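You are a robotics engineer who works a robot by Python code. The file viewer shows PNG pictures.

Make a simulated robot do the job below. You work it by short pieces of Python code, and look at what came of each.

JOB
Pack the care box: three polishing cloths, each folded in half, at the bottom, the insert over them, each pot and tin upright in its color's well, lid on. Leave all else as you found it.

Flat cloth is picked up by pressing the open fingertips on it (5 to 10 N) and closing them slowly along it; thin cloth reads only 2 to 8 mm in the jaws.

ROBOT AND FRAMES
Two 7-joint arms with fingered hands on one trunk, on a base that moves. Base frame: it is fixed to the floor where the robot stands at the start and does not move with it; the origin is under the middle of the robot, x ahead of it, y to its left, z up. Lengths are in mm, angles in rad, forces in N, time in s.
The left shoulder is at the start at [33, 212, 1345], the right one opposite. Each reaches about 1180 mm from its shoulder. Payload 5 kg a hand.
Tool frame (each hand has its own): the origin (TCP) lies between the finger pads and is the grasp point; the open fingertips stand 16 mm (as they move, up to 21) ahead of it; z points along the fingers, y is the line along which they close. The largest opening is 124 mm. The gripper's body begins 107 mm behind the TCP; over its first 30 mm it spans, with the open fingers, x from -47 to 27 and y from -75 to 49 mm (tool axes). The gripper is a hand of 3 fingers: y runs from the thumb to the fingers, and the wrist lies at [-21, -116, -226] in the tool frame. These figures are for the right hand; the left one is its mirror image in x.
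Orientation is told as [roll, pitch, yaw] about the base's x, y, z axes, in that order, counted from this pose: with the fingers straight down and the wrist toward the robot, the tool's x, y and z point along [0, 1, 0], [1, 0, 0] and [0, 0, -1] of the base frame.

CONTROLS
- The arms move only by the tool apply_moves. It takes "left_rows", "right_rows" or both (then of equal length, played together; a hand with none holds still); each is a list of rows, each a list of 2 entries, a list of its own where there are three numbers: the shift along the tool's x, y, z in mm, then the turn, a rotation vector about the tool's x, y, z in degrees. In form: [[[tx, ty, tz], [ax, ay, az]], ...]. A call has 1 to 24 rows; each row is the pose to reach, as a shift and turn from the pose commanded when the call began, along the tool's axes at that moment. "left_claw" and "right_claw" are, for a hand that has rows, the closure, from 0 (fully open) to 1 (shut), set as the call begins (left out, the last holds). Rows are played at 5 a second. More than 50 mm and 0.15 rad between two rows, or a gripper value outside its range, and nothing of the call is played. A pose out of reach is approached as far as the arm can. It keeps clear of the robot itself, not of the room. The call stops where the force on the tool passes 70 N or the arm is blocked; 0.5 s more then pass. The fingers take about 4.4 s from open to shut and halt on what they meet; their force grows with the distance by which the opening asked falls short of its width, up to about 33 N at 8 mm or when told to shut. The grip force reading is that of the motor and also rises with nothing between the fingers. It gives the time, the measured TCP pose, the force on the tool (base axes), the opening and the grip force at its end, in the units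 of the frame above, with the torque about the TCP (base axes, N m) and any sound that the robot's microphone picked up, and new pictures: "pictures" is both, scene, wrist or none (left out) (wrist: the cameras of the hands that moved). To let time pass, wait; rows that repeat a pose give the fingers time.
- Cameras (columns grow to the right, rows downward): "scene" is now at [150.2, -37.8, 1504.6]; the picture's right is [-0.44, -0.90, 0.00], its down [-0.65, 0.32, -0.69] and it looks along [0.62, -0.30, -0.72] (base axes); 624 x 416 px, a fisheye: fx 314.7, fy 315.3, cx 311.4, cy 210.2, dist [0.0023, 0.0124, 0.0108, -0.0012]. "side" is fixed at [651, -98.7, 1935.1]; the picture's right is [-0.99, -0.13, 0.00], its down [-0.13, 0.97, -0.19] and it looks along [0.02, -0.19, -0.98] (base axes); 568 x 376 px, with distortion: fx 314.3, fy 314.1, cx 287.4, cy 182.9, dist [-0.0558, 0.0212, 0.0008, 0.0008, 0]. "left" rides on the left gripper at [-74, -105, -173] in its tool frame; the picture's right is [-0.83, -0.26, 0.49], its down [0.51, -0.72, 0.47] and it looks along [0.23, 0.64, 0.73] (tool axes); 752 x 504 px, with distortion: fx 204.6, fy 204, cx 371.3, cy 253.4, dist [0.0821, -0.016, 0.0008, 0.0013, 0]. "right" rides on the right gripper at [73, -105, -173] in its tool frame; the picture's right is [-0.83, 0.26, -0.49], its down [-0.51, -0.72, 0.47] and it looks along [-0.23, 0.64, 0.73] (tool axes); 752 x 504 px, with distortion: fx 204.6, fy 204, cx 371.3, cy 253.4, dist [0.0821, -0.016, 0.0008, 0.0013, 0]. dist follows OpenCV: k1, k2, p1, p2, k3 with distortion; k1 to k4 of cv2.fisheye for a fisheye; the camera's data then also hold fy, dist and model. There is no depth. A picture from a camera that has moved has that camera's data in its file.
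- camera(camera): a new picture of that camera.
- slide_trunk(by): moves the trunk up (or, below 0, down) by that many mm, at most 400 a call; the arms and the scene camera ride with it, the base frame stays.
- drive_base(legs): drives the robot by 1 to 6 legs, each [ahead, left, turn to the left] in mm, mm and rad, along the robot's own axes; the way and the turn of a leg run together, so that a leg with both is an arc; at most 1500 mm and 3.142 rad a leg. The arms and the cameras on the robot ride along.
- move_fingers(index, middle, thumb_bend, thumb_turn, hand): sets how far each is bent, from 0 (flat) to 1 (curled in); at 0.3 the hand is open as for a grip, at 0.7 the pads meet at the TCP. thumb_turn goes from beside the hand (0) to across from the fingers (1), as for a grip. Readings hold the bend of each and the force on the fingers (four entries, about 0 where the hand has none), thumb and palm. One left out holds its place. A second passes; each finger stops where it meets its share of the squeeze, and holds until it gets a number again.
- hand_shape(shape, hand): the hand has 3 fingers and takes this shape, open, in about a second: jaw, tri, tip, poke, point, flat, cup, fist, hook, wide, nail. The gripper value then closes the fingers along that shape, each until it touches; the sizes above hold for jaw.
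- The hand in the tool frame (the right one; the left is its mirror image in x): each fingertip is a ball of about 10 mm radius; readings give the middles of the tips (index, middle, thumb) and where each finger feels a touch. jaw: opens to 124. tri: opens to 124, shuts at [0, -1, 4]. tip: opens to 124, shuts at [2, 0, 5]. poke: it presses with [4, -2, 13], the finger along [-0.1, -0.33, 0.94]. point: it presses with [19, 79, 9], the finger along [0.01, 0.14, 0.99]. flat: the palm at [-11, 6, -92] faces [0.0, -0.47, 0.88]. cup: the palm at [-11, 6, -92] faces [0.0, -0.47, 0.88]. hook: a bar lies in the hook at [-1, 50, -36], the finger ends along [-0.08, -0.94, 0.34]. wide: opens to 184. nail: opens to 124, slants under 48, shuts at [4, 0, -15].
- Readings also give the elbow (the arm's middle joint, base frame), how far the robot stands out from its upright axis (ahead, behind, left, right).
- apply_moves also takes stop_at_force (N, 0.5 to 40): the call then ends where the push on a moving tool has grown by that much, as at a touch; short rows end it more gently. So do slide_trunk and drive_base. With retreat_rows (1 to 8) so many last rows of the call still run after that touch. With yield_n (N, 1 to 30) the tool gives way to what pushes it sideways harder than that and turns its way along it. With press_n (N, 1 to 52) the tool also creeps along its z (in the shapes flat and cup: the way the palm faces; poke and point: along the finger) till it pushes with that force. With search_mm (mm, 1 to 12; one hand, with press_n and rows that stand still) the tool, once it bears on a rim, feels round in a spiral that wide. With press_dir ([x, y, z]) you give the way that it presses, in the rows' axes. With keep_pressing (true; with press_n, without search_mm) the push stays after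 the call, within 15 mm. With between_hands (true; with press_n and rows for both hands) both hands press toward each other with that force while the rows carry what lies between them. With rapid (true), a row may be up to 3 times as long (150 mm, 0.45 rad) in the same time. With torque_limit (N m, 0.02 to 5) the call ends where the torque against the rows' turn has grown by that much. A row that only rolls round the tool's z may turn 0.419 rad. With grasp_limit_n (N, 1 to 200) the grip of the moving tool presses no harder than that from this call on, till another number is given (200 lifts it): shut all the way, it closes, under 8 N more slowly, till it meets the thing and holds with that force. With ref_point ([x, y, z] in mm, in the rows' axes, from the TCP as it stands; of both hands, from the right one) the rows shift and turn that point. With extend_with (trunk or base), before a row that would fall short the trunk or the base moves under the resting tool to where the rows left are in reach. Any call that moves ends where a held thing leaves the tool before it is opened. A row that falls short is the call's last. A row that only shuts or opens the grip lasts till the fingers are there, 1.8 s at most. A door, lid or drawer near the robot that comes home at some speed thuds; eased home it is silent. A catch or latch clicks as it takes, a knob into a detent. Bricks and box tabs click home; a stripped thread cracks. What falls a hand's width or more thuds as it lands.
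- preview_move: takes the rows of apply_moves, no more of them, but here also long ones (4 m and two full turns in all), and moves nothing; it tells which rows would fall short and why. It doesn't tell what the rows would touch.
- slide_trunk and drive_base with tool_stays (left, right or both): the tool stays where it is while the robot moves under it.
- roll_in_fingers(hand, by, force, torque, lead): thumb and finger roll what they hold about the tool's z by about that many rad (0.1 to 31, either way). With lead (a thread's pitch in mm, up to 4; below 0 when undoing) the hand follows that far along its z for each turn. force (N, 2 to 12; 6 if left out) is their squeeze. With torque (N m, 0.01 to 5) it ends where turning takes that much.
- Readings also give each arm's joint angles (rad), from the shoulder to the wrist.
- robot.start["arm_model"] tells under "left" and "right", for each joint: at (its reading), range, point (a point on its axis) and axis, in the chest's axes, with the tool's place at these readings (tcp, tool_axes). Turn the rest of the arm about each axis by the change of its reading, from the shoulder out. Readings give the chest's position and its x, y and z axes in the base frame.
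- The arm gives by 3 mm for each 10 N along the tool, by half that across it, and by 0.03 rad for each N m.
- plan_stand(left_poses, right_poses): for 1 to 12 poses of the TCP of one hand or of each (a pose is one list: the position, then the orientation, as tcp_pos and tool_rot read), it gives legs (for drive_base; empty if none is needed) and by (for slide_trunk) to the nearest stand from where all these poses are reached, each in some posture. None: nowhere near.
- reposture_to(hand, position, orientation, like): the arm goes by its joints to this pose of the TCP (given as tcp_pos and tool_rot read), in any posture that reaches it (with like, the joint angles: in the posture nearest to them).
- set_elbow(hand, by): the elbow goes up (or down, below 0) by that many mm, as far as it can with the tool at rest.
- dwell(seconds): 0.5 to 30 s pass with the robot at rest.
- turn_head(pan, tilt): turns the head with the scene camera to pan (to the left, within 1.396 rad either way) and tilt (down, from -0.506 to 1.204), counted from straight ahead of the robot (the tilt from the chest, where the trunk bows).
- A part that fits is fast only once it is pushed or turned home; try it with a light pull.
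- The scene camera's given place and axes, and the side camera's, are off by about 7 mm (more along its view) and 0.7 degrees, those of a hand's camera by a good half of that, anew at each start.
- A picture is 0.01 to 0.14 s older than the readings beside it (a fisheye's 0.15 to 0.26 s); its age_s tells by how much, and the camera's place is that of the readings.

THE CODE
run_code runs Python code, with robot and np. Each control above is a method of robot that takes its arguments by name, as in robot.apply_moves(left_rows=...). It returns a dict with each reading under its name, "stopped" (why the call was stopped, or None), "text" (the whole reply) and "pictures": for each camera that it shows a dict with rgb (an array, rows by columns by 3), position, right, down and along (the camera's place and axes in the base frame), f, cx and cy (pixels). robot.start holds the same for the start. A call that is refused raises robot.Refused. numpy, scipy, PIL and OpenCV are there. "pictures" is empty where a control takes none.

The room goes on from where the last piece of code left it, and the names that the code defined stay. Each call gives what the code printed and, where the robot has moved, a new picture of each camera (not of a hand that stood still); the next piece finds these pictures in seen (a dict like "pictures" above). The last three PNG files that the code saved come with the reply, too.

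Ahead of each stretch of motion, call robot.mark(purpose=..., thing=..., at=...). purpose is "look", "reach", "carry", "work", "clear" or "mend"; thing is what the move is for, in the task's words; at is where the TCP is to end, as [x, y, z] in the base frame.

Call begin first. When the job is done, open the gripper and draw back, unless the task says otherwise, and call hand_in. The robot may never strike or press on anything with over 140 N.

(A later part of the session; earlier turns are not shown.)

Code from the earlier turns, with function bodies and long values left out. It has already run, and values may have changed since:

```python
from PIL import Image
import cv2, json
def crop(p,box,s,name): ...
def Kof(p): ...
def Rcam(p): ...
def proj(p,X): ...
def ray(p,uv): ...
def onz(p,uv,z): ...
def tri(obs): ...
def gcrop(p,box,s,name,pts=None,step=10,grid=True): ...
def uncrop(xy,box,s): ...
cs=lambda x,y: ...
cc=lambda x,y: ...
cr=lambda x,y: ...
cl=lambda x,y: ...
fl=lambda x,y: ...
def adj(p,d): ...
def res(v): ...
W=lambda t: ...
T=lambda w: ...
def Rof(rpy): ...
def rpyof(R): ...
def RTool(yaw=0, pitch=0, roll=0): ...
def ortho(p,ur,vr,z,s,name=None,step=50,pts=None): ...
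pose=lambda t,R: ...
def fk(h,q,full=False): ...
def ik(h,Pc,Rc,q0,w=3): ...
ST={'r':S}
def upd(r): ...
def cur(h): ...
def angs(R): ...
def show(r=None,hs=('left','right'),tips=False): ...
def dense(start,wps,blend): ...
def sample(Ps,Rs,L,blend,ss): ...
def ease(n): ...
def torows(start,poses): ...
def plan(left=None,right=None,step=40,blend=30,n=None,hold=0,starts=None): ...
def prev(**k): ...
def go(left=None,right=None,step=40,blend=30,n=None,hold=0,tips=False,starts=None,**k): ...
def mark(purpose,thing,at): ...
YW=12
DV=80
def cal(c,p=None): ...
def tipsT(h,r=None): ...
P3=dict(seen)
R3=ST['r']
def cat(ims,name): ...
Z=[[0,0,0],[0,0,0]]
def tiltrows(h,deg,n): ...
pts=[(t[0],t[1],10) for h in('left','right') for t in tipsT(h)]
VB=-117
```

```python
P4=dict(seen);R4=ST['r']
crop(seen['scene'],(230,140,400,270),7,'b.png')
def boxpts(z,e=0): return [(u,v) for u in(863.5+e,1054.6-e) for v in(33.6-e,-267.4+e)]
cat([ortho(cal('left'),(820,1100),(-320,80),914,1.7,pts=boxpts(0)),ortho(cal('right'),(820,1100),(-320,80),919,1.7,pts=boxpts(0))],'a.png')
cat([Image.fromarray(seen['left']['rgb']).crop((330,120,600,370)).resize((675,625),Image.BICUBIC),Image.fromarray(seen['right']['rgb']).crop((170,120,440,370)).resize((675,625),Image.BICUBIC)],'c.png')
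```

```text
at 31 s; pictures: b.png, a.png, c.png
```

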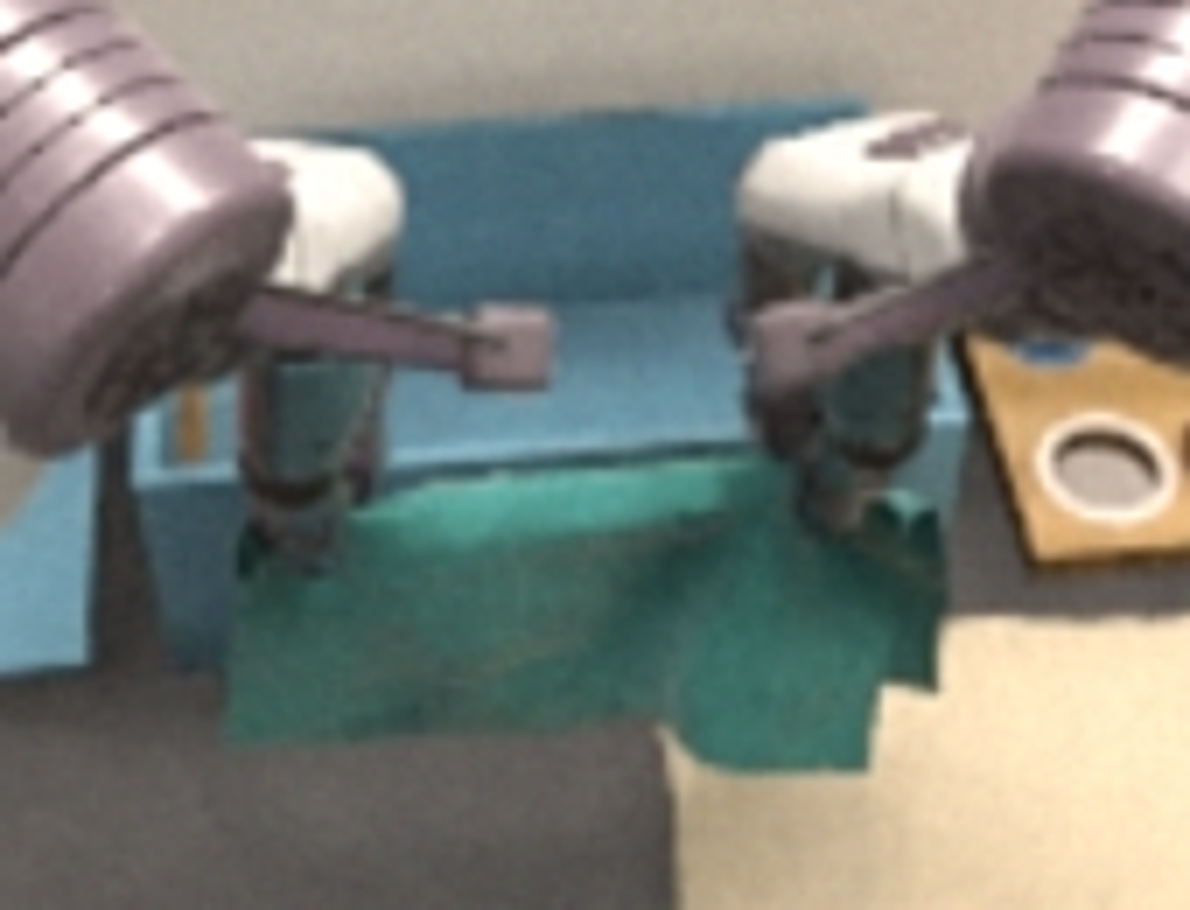

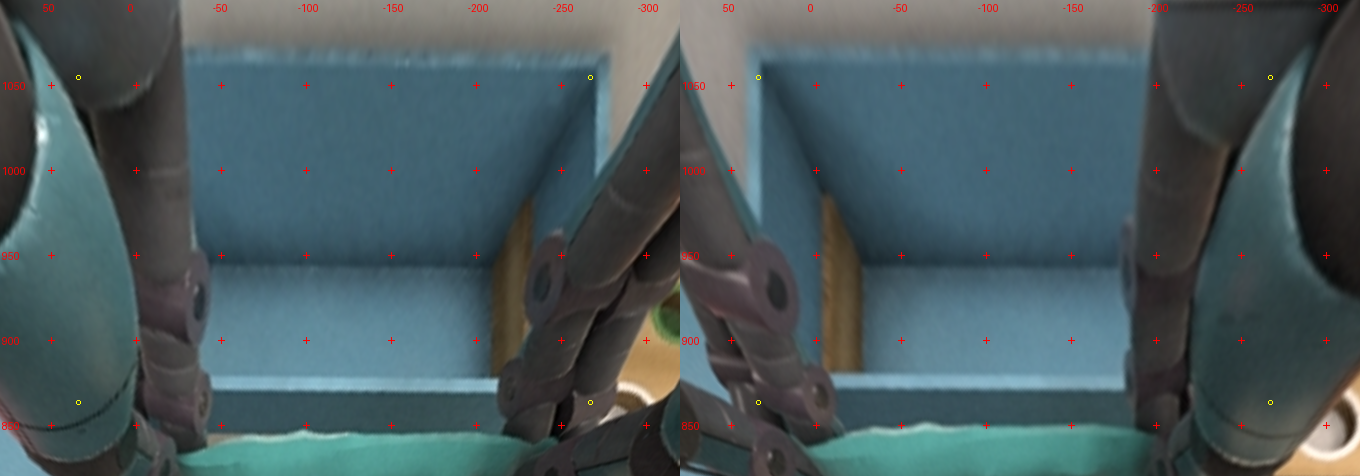

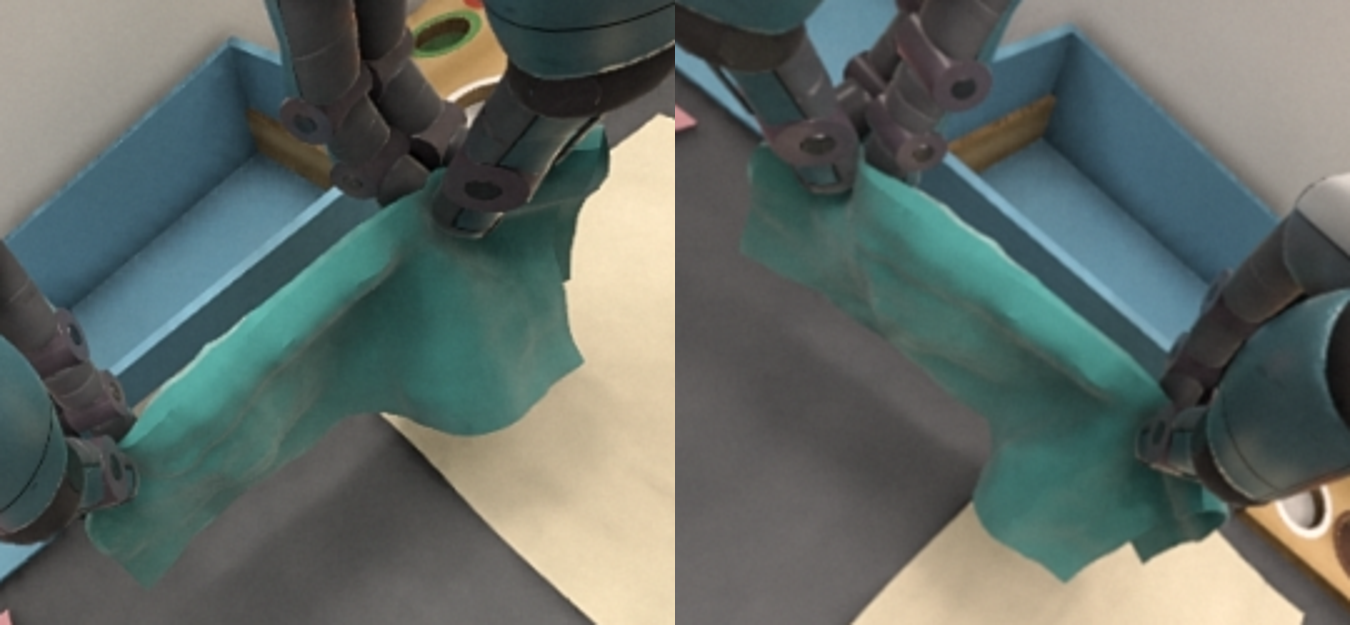

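```python
def plane(p,O,ex,ey,xr,yr,s,step=20):
    from PIL import ImageDraw
    H=int((yr[1]-yr[0])*s);Wd=int((xr[1]-xr[0])*s)
    yy=yr[0]+(np.arange(H)+.5)/s; xx=xr[0]+(np.arange(Wd)+.5)/s
    Y,Xx=np.meshgrid(yy,xx,indexing='ij');X=O+Xx.ravel()[:,None]*ex+Y.ravel()[:,None]*ey
    m=proj(p,X); c=(X-p['position'])@Rcam(p).T
    if p['model']!='fisheye': m[(c[:,2]<=1)|(np.hypot(c[:,0],c[:,1])>2.05*c[:,2])]=-10
    m=m.reshape(H,Wd,2).astype(np.float32)
    im=Image.fromarray(cv2.remap(np.ascontiguousarray(p['rgb']),m[...,0],m[...,1],cv2.INTER_CUBIC));d=ImageDraw.Draw(im)
    for a in np.arange(np.ceil(xr[0]/step)*step,xr[1],step):
        d.text(((a-xr[0])*s-6,2),'%d'%a,fill='red')
        for b in np.arange(np.ceil(yr[0]/step)*step,yr[1],step):
            x=(a-xr[0])*s;y=(b-yr[0])*s;d.line([(x-3,y),(x+3,y)],fill='red');d.line([(x,y-3),(x,y+3)],fill='red')
    for b in np.arange(np.ceil(yr[0]/step)*step,yr[1],step): d.text((2,(b-yr[0])*s-5),'%d'%b,fill='red')
    return im
ims=[]
for P,R in((P4,R4),(P3,R3)):
    Rr=Rof(R['right_tool_rot']);O=np.array(R['right_tcp_pos'])
    ims.append(plane(cal('left',P['left']),O+8*Rr[:,0],Rr[:,1],Rr[:,2],(-110,100),(-160,40),3.2))
cat(ims,'a.png')
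```

```text
at 31 s; pictures: a.png
```

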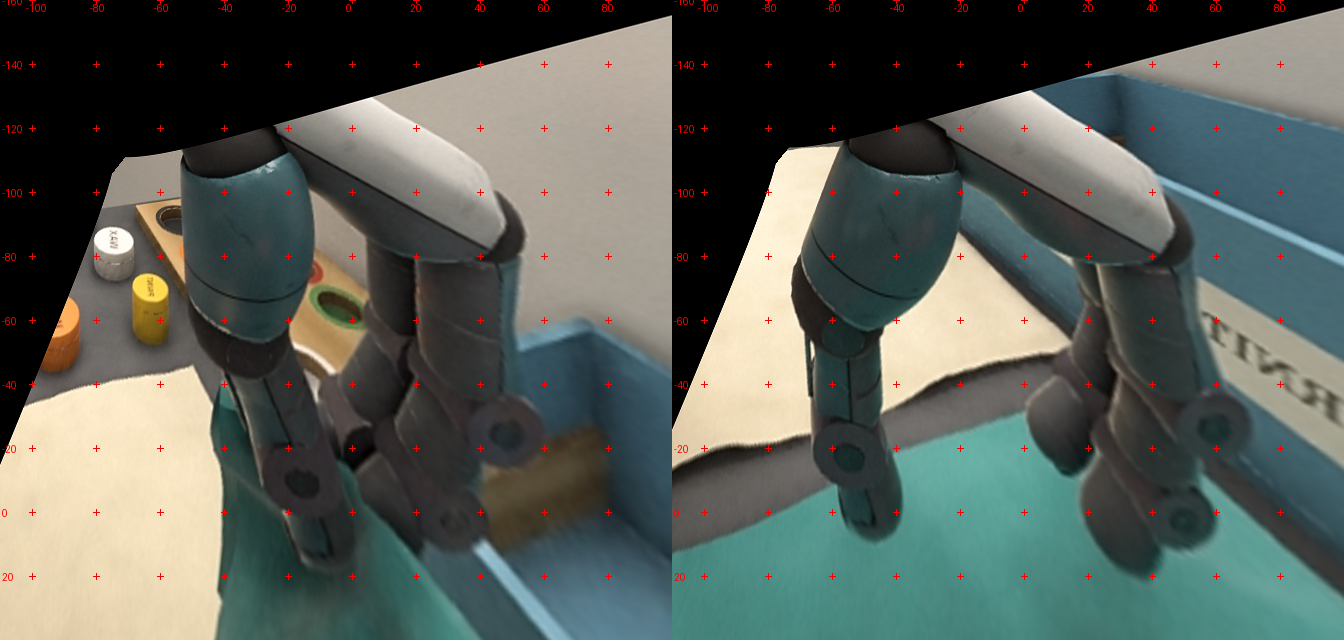

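```python
def both(wps,v,dz=-4,du=3,dv=DV,**k):
    L=[((u+du,v+dv+1,z+dz),RTool(-YW,p)) for u,z,p in wps];Rr=[((u,v-dv,z),RTool(YW,p)) for u,z,p in wps]
    return dict(left=L,right=Rr,**k)
mark('carry','teal polishing cloth',(984,VB,840))
pl=both([(880,974,0),(926,920,0),(950,882,-2)],VB)
print(robot.preview_move(**plan(**pl,step=16))['text'][:200])
r=go(**pl,step=16,blend=25)
cat([Image.fromarray(robot.camera(camera=c)['pictures'][c]['rgb']).crop(b).resize((675,625),Image.BICUBIC) for c,b in(('left',(330,120,654,420)),('right',(110,120,434,420)))],'c.png')
```

```text
every row is in reach
left fingertips at the last pose, as now bent (base frame): [[912.0, -281.0, 872.0], [921.0, -258.0, 873.0], [902.0, -266.0, 872.0]]
right fingertips at the last pose, as now ben
t 34.1 stopped: None
  left T [952.2 -35.2 876.5] ypr [-12.3  -1.7   0.2] F [ 0.1 -0.7 -0.2] M [0.01, -0.01, 0.03] w 0.0 gf 33.2 ff [0.0, 0.0, 0.0, 0.1, 0.0, 0.1] elb [511.3 292.3 995.2]
  right T [ 950.4 -196.6  881.8] ypr [12.3 -1.7 -0.1] F [ 0.1  0.8 -0.1] M [-0.01, 0.02, 0.0] w 0.0 gf 33.1 ff [0.0, 0.0, 0.1, 0.0, 0.0, 0.0] elb [ 486.7 -507.9 1031.9]
at 34 s; pictures: scene, right, left, side, c.png
```

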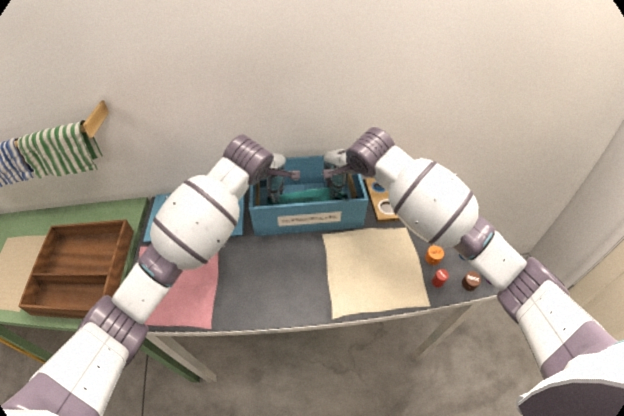

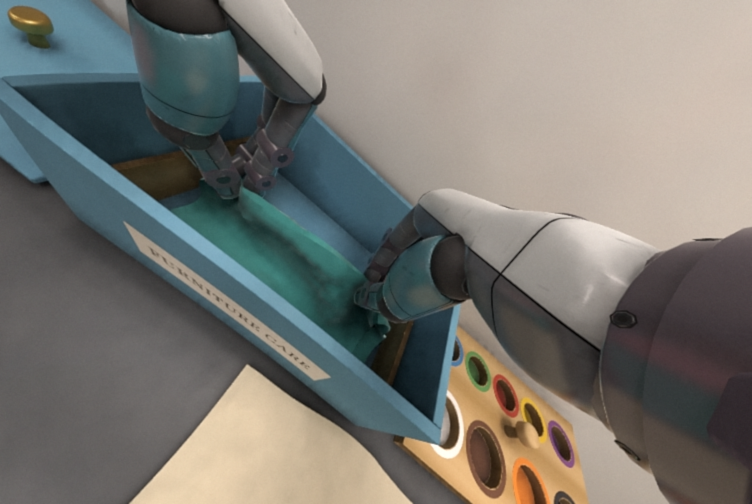

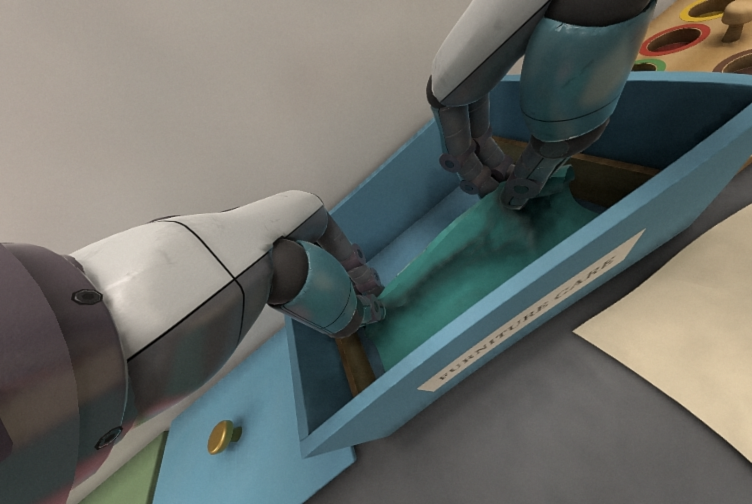

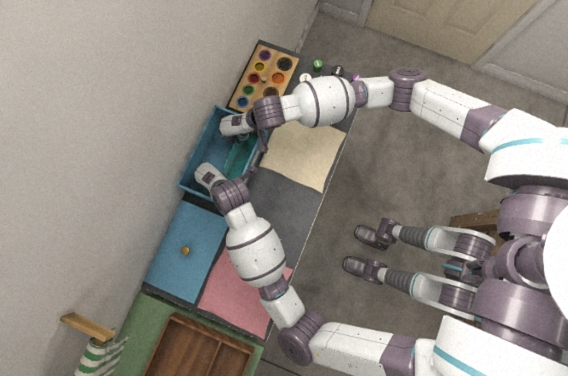

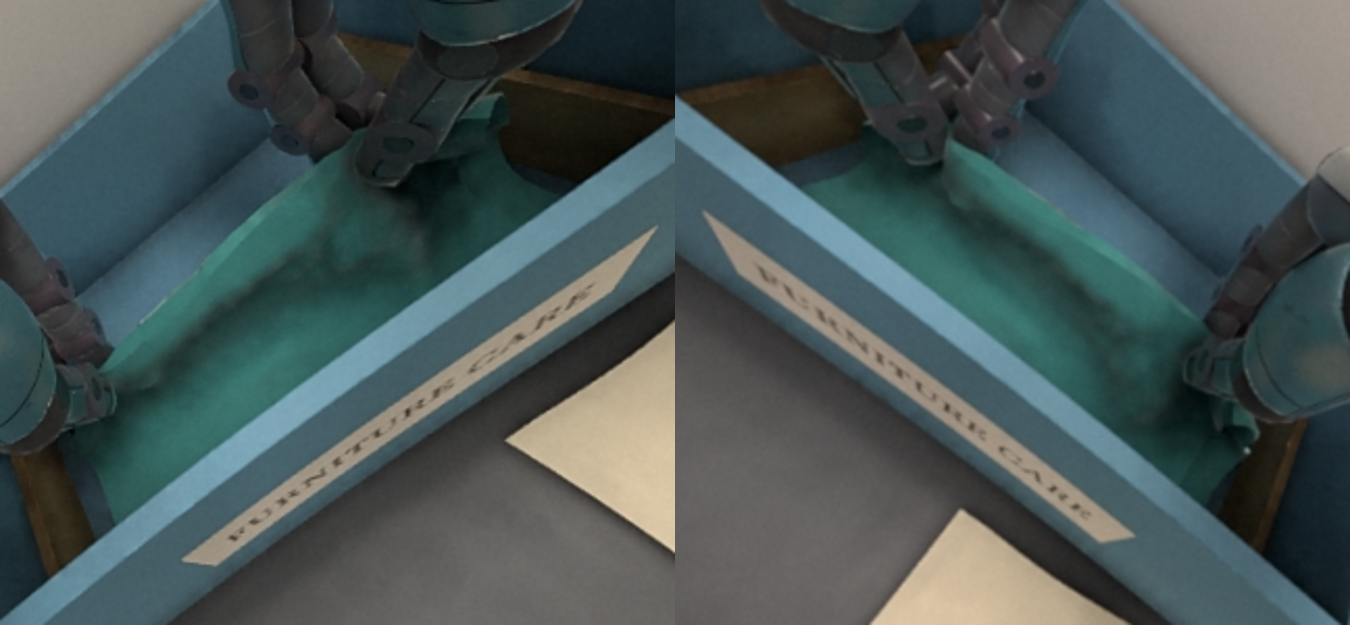

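```python
def hands(name='c.png'):
    for c in('left','right'): seen[c]=robot.camera(camera=c)['pictures'][c]
    cat([Image.fromarray(seen[c]['rgb']).crop(b).resize((675,625),Image.BICUBIC) for c,b in(('left',(330,120,654,420)),('right',(110,120,434,420)))],name)
r=go(**both([(972,862,-7),(984,843,-11)],VB,du=2),step=12,blend=15)
hands('b.png')
if r['stopped'] is None and max(abs(np.array(r['left_ft_force'])).max(),abs(np.array(r['right_ft_force'])).max())<3:
    mark('clear','teal polishing cloth',(980,VB,848))
    r=go(**both([(982,845,-11)],VB,du=2),n=5,left_claw=.82,right_claw=.82,tips=True)
    hands()
```

```text
t 36.0 stopped: None
  left T [985.8 -35.9 839.6] ypr [-11.9 -11.1   0.2] F [ 0.2 -0.7  0.2] M [0.01, 0.02, 0.01] w 0.0 gf 32.8 ff [0.1, 0.0, 0.0, 0.0, 0.0, 0.0] elb [493.1 291.1 978.9]
  right T [ 983.6 -196.9  843.7] ypr [ 11.8 -11.3   0.4] F [-0.1  0.7  0. ] M [-0.02, 0.01, -0.01] w 0.0 gf 33.2 ff [0.0, 0.1, 0.1, 0.0, 0.1, 0.0] elb [ 467.6 -497.3 1008.1]
t 37.2 stopped: None
  left T [984.4 -35.6 841.1] ypr [-11.8 -11.2  -0.4] F [ 0.2 -0.3 -0.2] M [0.03, -0.01, 0.03] w 22.9 gf 0.1 ff [0.0, 0.1, 0.0, 0.1, 0.0, 0.0] elb [491.9 291.5 979. ]
     tips [[-7.6, 20.6, 4.8], [16.4, 20.6, 4.8], [-0.1, -22.1, 3.5]] bend [0.62, 0.63, 0.63, 1.0] q [0.852, 0.344, -0.763, 1.557, 0.211, -1.042, 0.593]
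  right T [ 982.8 -197.2  844.5] ypr [ 11.8 -11.1  -0.1] F [0.1 0.3 0.1] M [-0.06, 0.04, -0.02] w 22.1 gf 0.0 ff [0.0, 0.1, 0.1, 0.0, 0.0, 0.0] elb [ 467.6 -497.3 1008.1]
     tips [[7.8, 21.2, 5.3], [-16.0, 20.9, 5.8], [-0.4, -21.8, 4.3]] bend [0.62, 0.63, 0.63, 1.0] q [0.845, 0.548, -0.75, 1.609, 0.372, -0.96, 0.55]
at 37 s; pictures: scene, right, left, side, b.png, c.png
```

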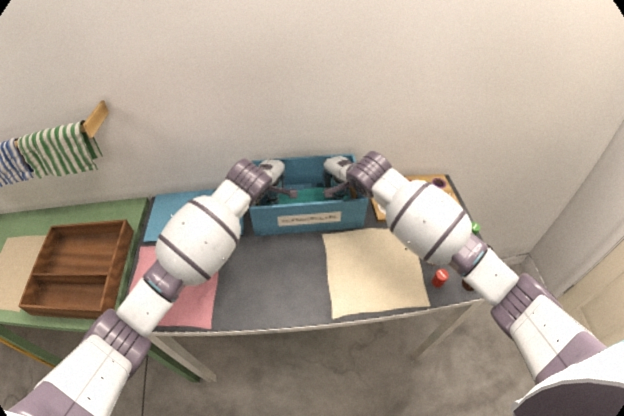

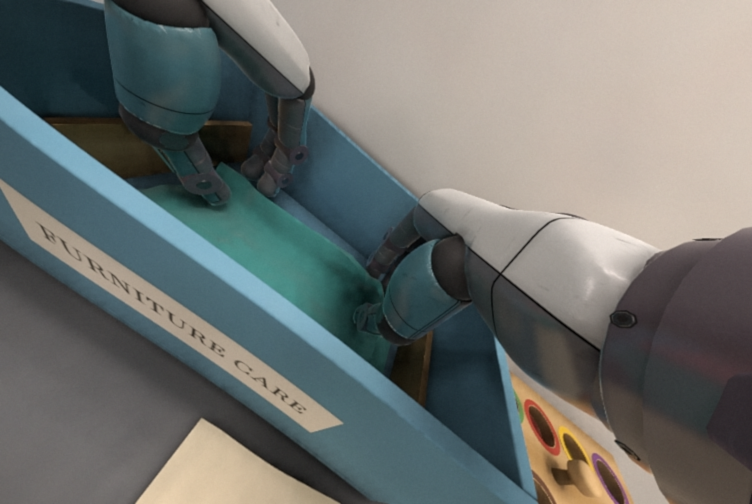

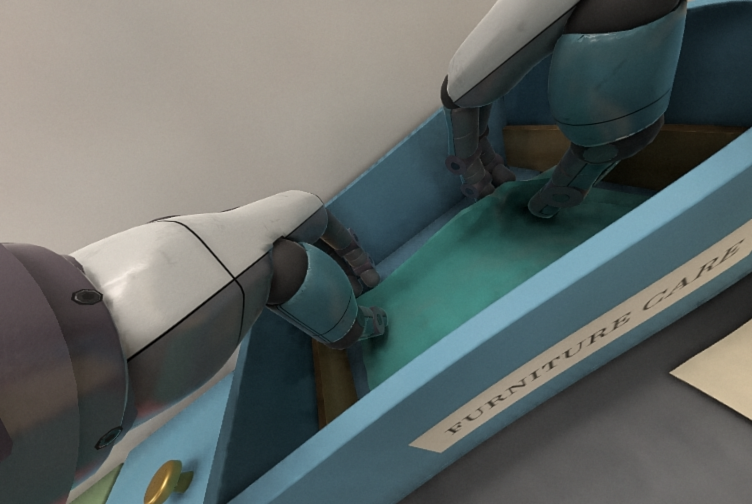

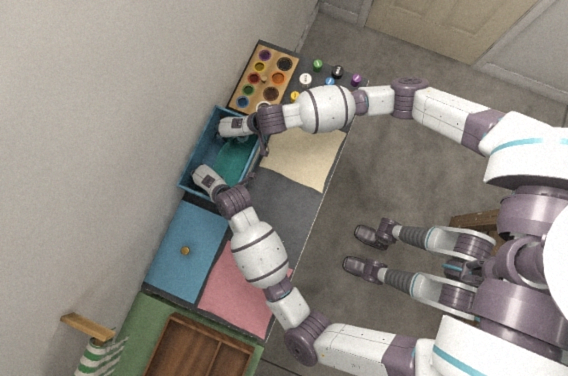

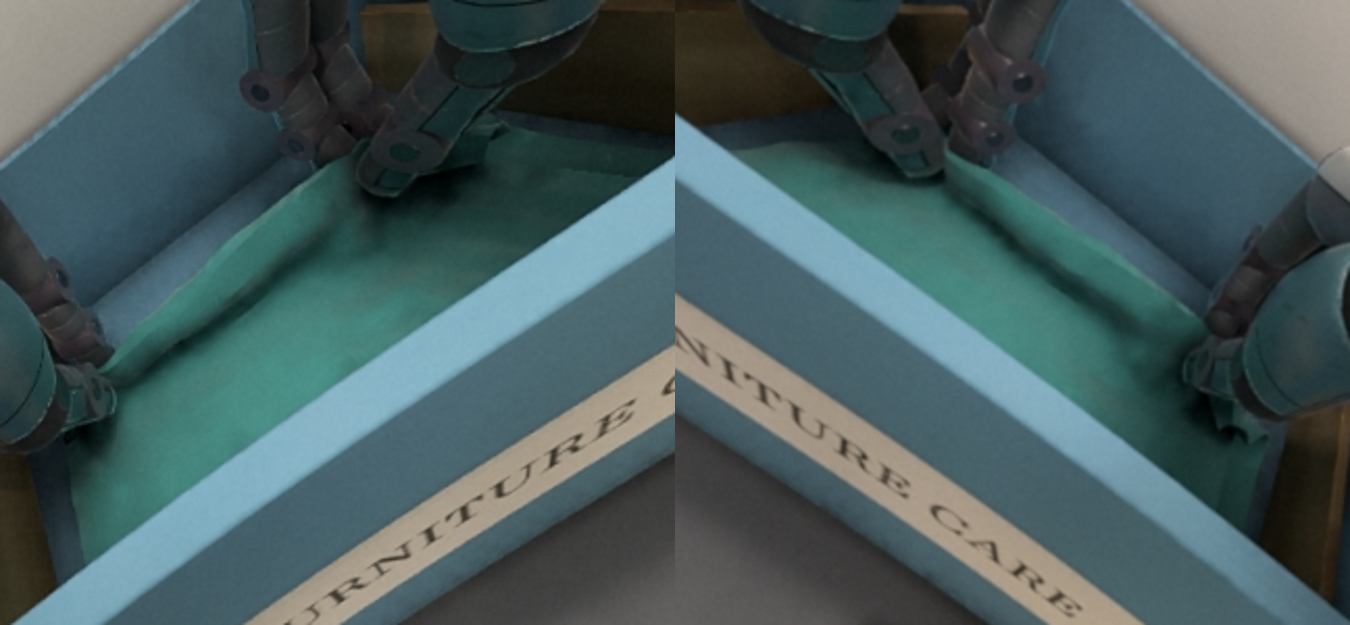

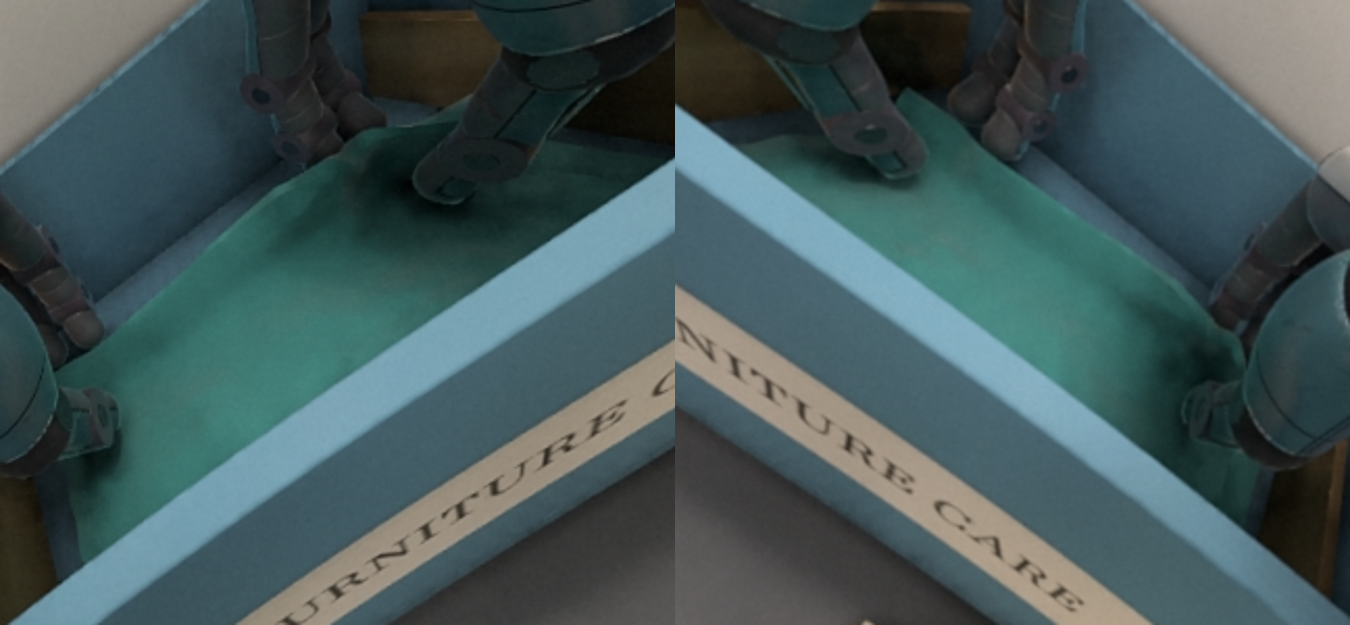

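```python
mark('clear','teal polishing cloth',(965,VB,975))
r=go(**both([(982,900,-8),(968,975,0)],VB),step=30)
hands()
P5=dict(seen);R5=ST['r']
seen['side']=robot.camera(camera='side')['pictures']['side']
cat([ortho(cal('left'),(840,1080),(-300,60),820,1.9),ortho(cal('right'),(840,1080),(-300,60),823,1.9)],'a.png')
```

```text
t 39.1 stopped: None
  left T [970.6 -37.1 970.7] ypr [-12.3   0.2   0. ] F [ 0.4 -0.2  0.1] M [0.04, 0.06, 0.0] w 22.5 gf 0.0 ff [0.0, 0.1, 0.0, 0.0, 0.1, 0.1] elb [ 555.7  284.4 1036. ]
  right T [ 967.2 -196.6  975.3] ypr [12.2  0.2 -0.2] F [0.1 0.4 0.3] M [-0.08, 0.03, -0.04] w 22.1 gf 0.0 ff [0.0, 0.0, 0.1, 0.0, 0.1, 0.1] elb [ 527.7 -502.5 1068. ]
at 39 s; pictures: scene, right, left, side, c.png, a.png
```

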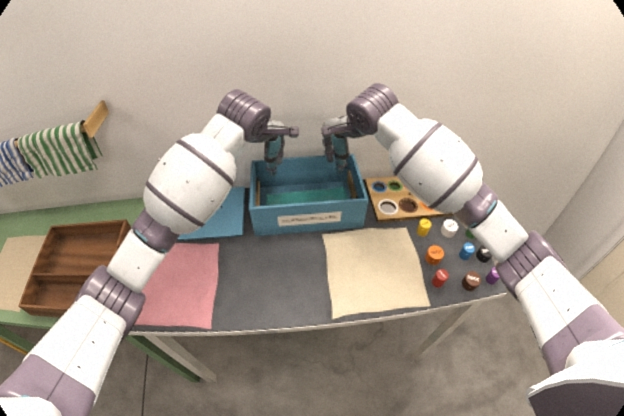

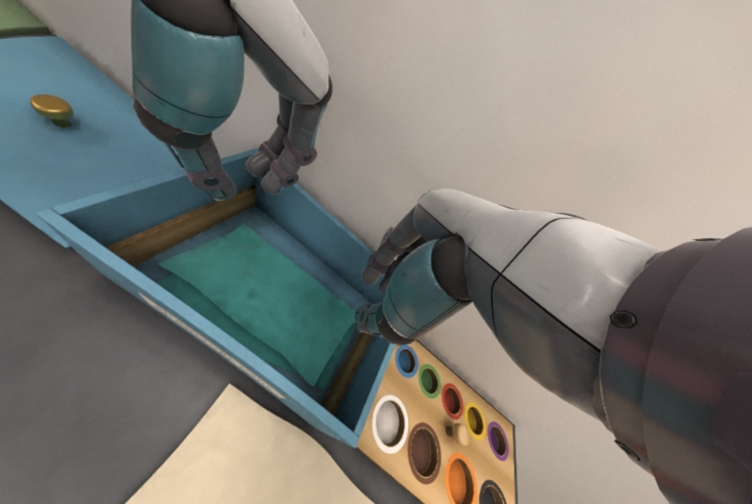

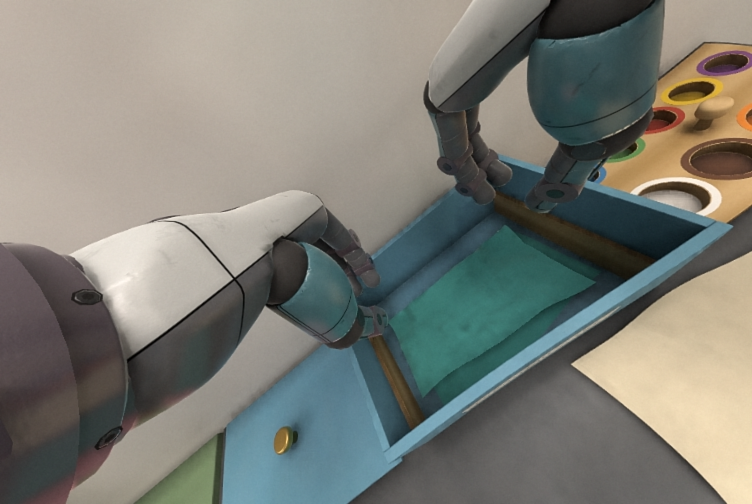

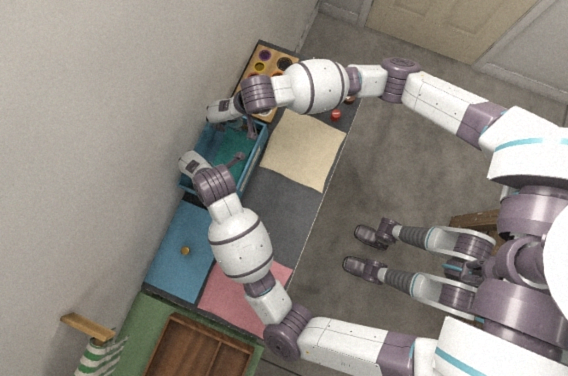

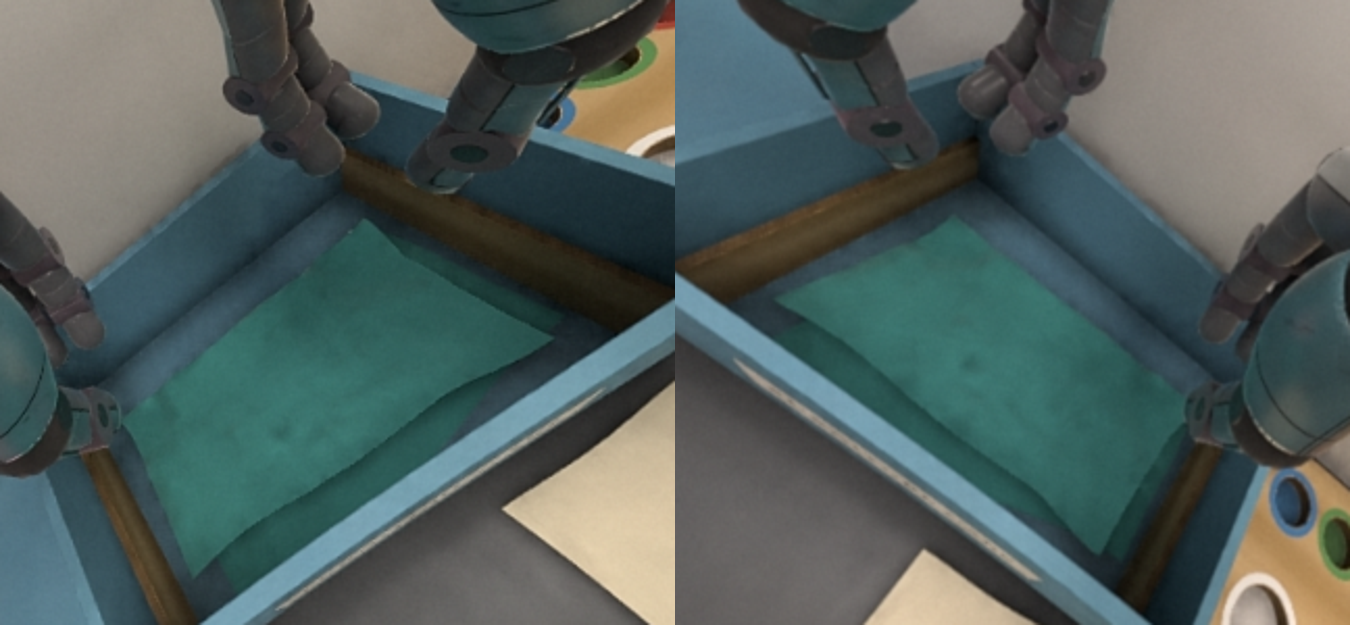

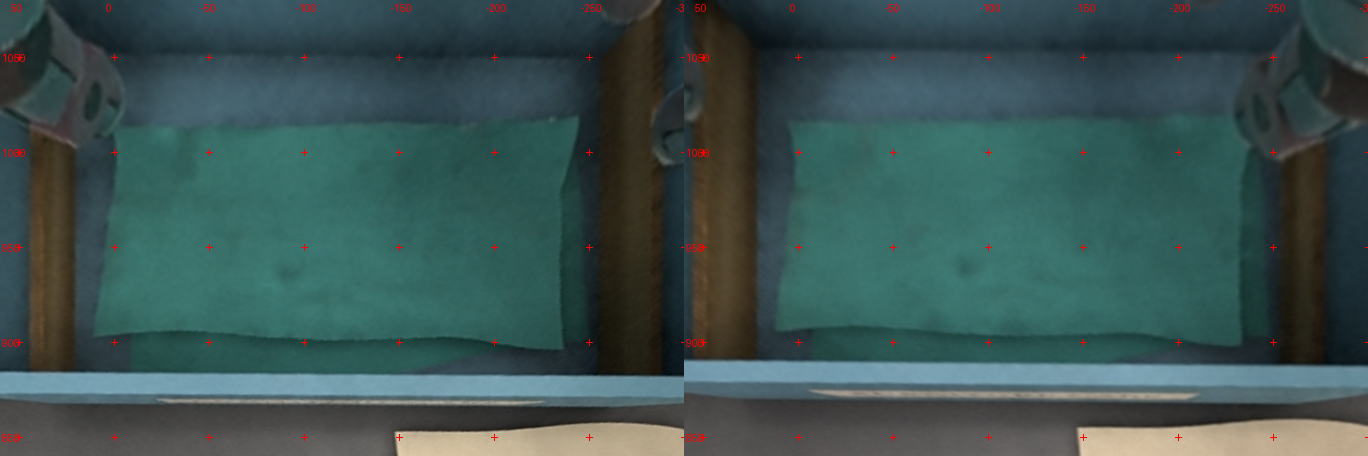

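```python
mark('work','teal polishing cloth',(944,-38,826))
r=go(left=[((964,-34,842),RTool(-YW,-.3))],step=30)
r=go(left=[((964,-34,818),RTool(-YW,-.3))],n=6,stop_at_force=1.5,tips=True)
hands()
cat([ortho(cal('left'),(840,1080),(-300,60),820,1.9),ortho(cal('right'),(840,1080),(-300,60),823,1.9)],'a.png')
```

```text
t 40.9 stopped: None
  left T [964.  -33.6 841.6] ypr [-11.8  -0.1   0. ] F [ 0.3 -0.2  0.1] M [0.05, 0.05, 0.0] w 22.5 gf 0.0 ff [0.1, 0.1, 0.1, 0.0, 0.1, 0.1] elb [513.6 283.8 994.1]
t 42.5 stopped: stopped in row 5 (left hand): the force on the tool changed by as much as was asked; the commanded pose now lies on the row's line, as far along as the tool got
  left T [965.  -33.6 827.6] ypr [-11.8  -0.1   0. ] F [ 0.1 -0.5  1.1] M [0.07, 0.08, 0.02] w 22.5 gf 0.0 ff [0.1, 0.0, 0.0, 0.0, 0.1, 0.0] elb [510.  281.8 990. ]
     tips [[-8.0, 20.6, 6.0], [16.3, 21.0, 4.4], [-0.1, -22.1, 3.5]] bend [0.63, 0.63, 0.63, 1.0] q [0.899, 0.323, -0.771, 1.51, 0.339, -1.21, 0.534]
at 43 s; pictures: scene, left, side, c.png, a.png
```

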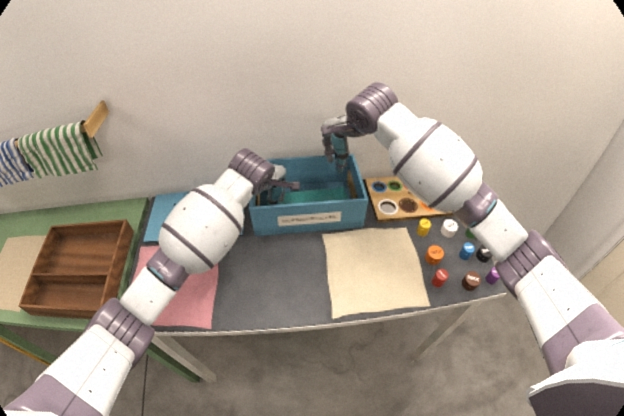

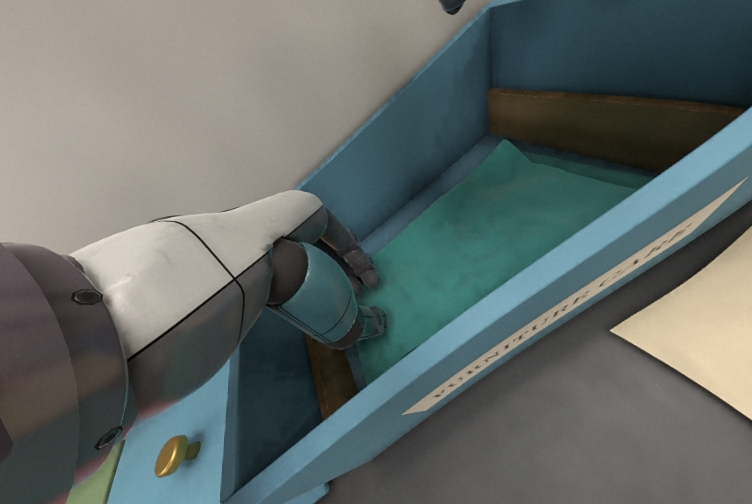

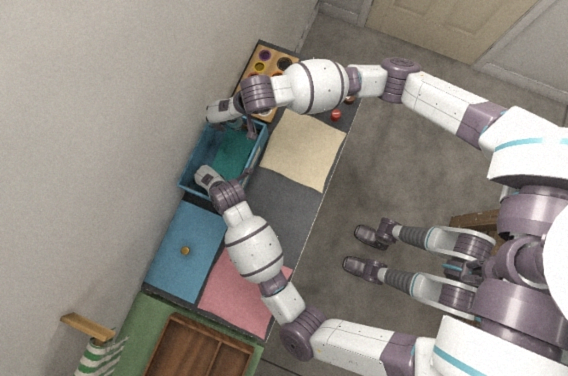

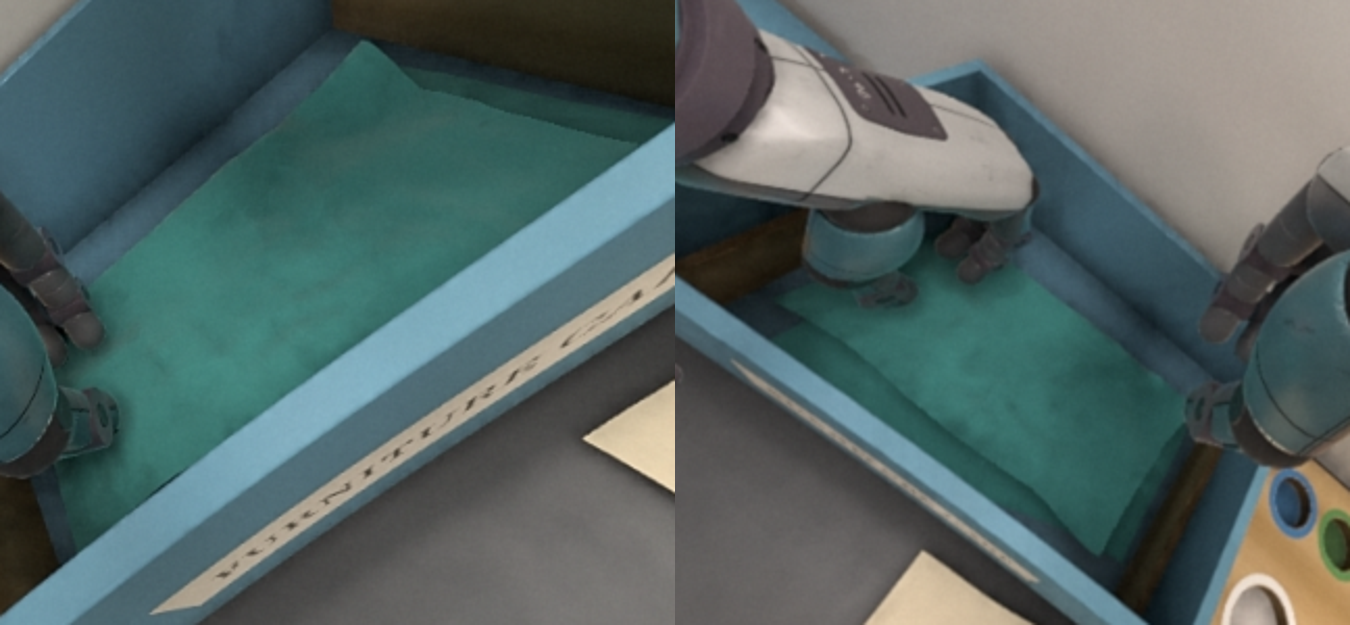

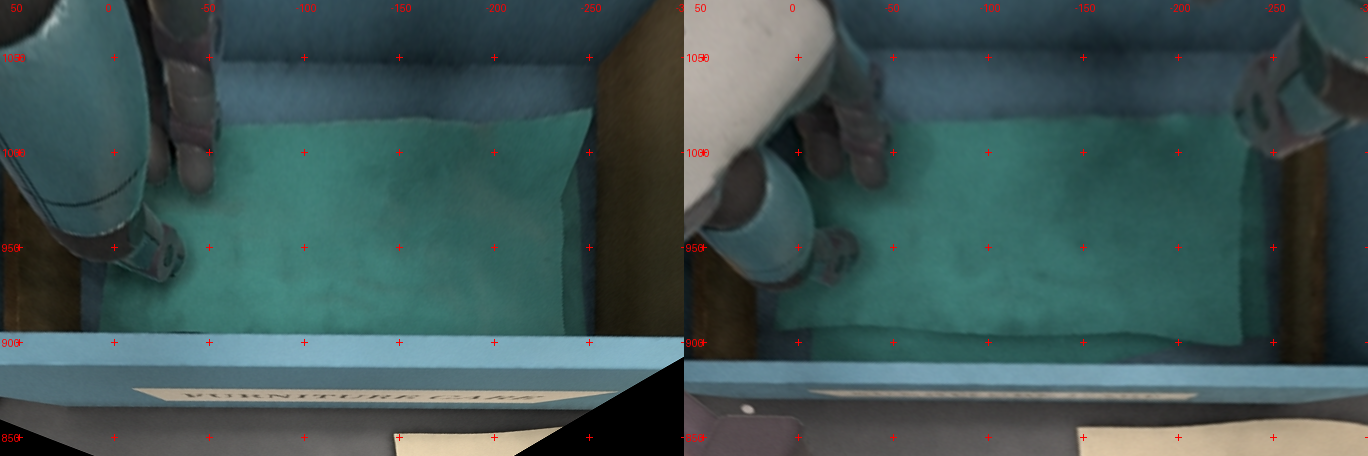

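```python
p,Rr=cur('left')
r=go(left=[(p+[-11,-3,-.4],Rr)],n=4,tips=True)
hands()
cat([ortho(cal('left'),(840,1080),(-300,60),820,1.9),ortho(cal('right'),(840,1080),(-300,60),823,1.9)],'a.png')
```

```text
t 43.6 stopped: None
  left T [954.2 -36.8 827.1] ypr [-11.8  -0.2   0. ] F [1.  0.2 2.4] M [0.06, 0.02, 0.02] w 22.7 gf 0.0 ff [0.1, 0.0, 0.0, 0.0, 0.0, 0.0] elb [504.3 283.4 986.1]
     tips [[-8.0, 20.7, 5.1], [16.3, 21.0, 4.4], [1.2, -22.3, 3.5]] bend [0.63, 0.63, 0.63, 1.0] q [0.883, 0.326, -0.773, 1.539, 0.326, -1.222, 0.548]
at 44 s; pictures: scene, left, side, c.png, a.png
```

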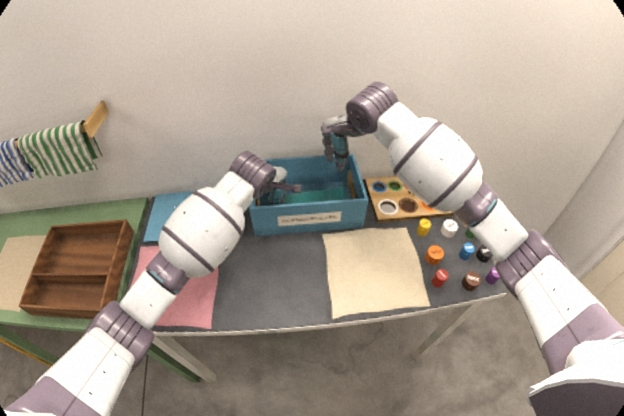

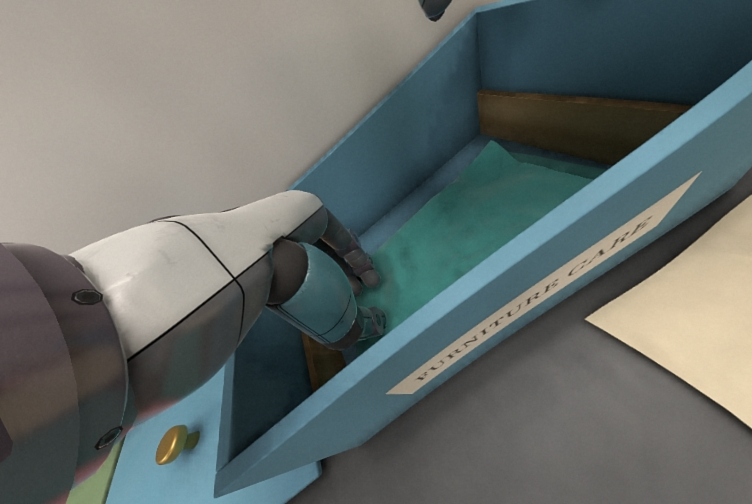

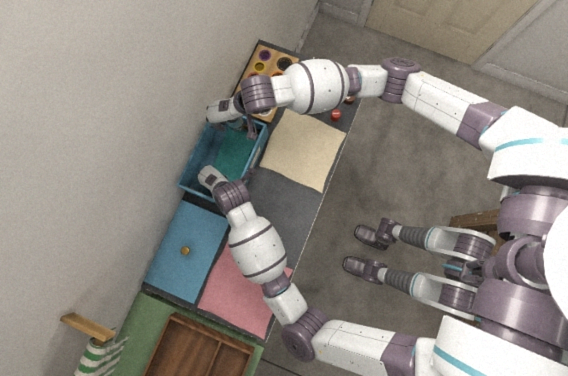

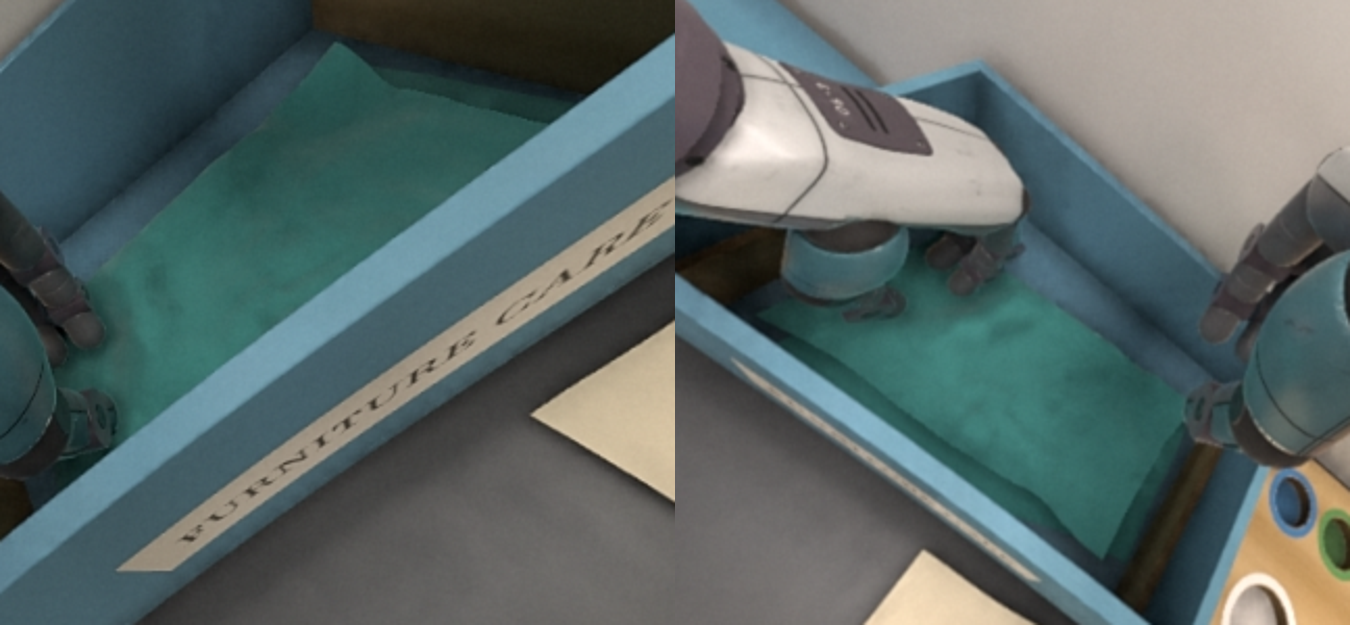

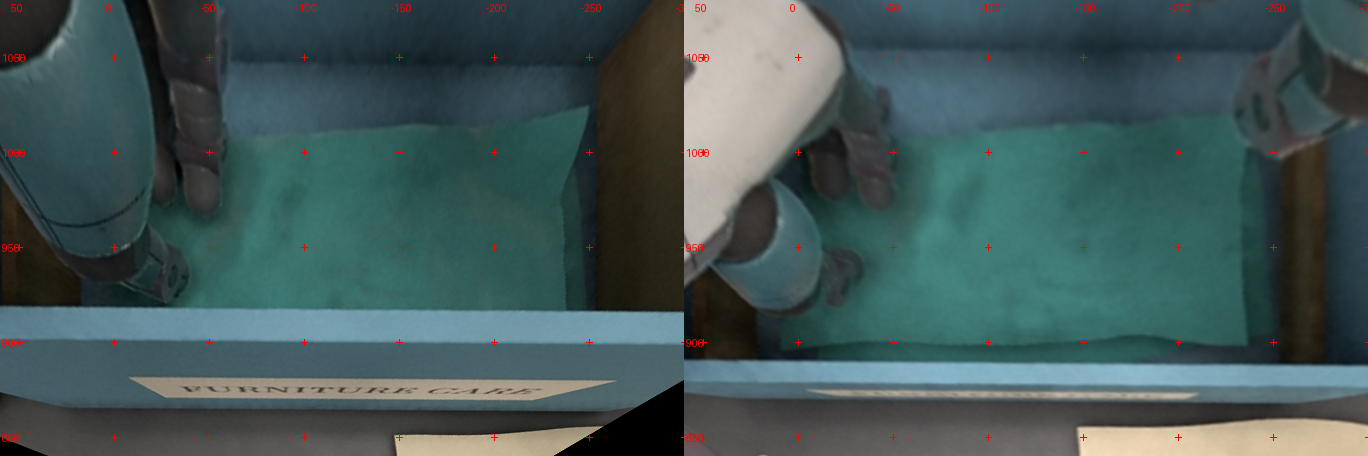

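```python
p,Rr=cur('left')
r=go(left=[(p+[15,3,0],Rr)],n=4)
mark('clear','teal polishing cloth',(968,VB+DV,971))
p,Rr=cur('left')
r=go(left=[(p+[0,0,30],Rr),((975,VB+DV+1,971),RTool(-YW))],step=35)
hands()
cat([ortho(cal('left'),(840,1080),(-300,60),820,1.9),ortho(cal('right'),(840,1080),(-300,60),823,1.9)],'a.png')
```

```text
t 44.9 stopped: None
  left T [968.7 -33.9 826.3] ypr [-11.8  -0.1   0. ] F [ 0.4 -0.4  0.7] M [0.07, 0.05, 0.02] w 21.4 gf 4.0 ff [0.0, 0.0, 0.0, 0.0, 0.1, 0.1] elb [511.6 279.1 991. ]
t 46.0 stopped: stopped in row 3 (left hand): the held thing left the tool; the commanded pose is now the measured one
  left T [969.1 -34.  877.3] ypr [-12.3  -0.3  -0. ] F [ 0.2 -0.5  0. ] M [0.09, 0.04, 0.03] w 22.3 gf 0.0 ff [0.0, 0.1, 0.1, 0.0, 0.1, 0.0] elb [ 524.1  283.4 1002.8]
at 46 s; pictures: scene, left, side, c.png, a.png
```

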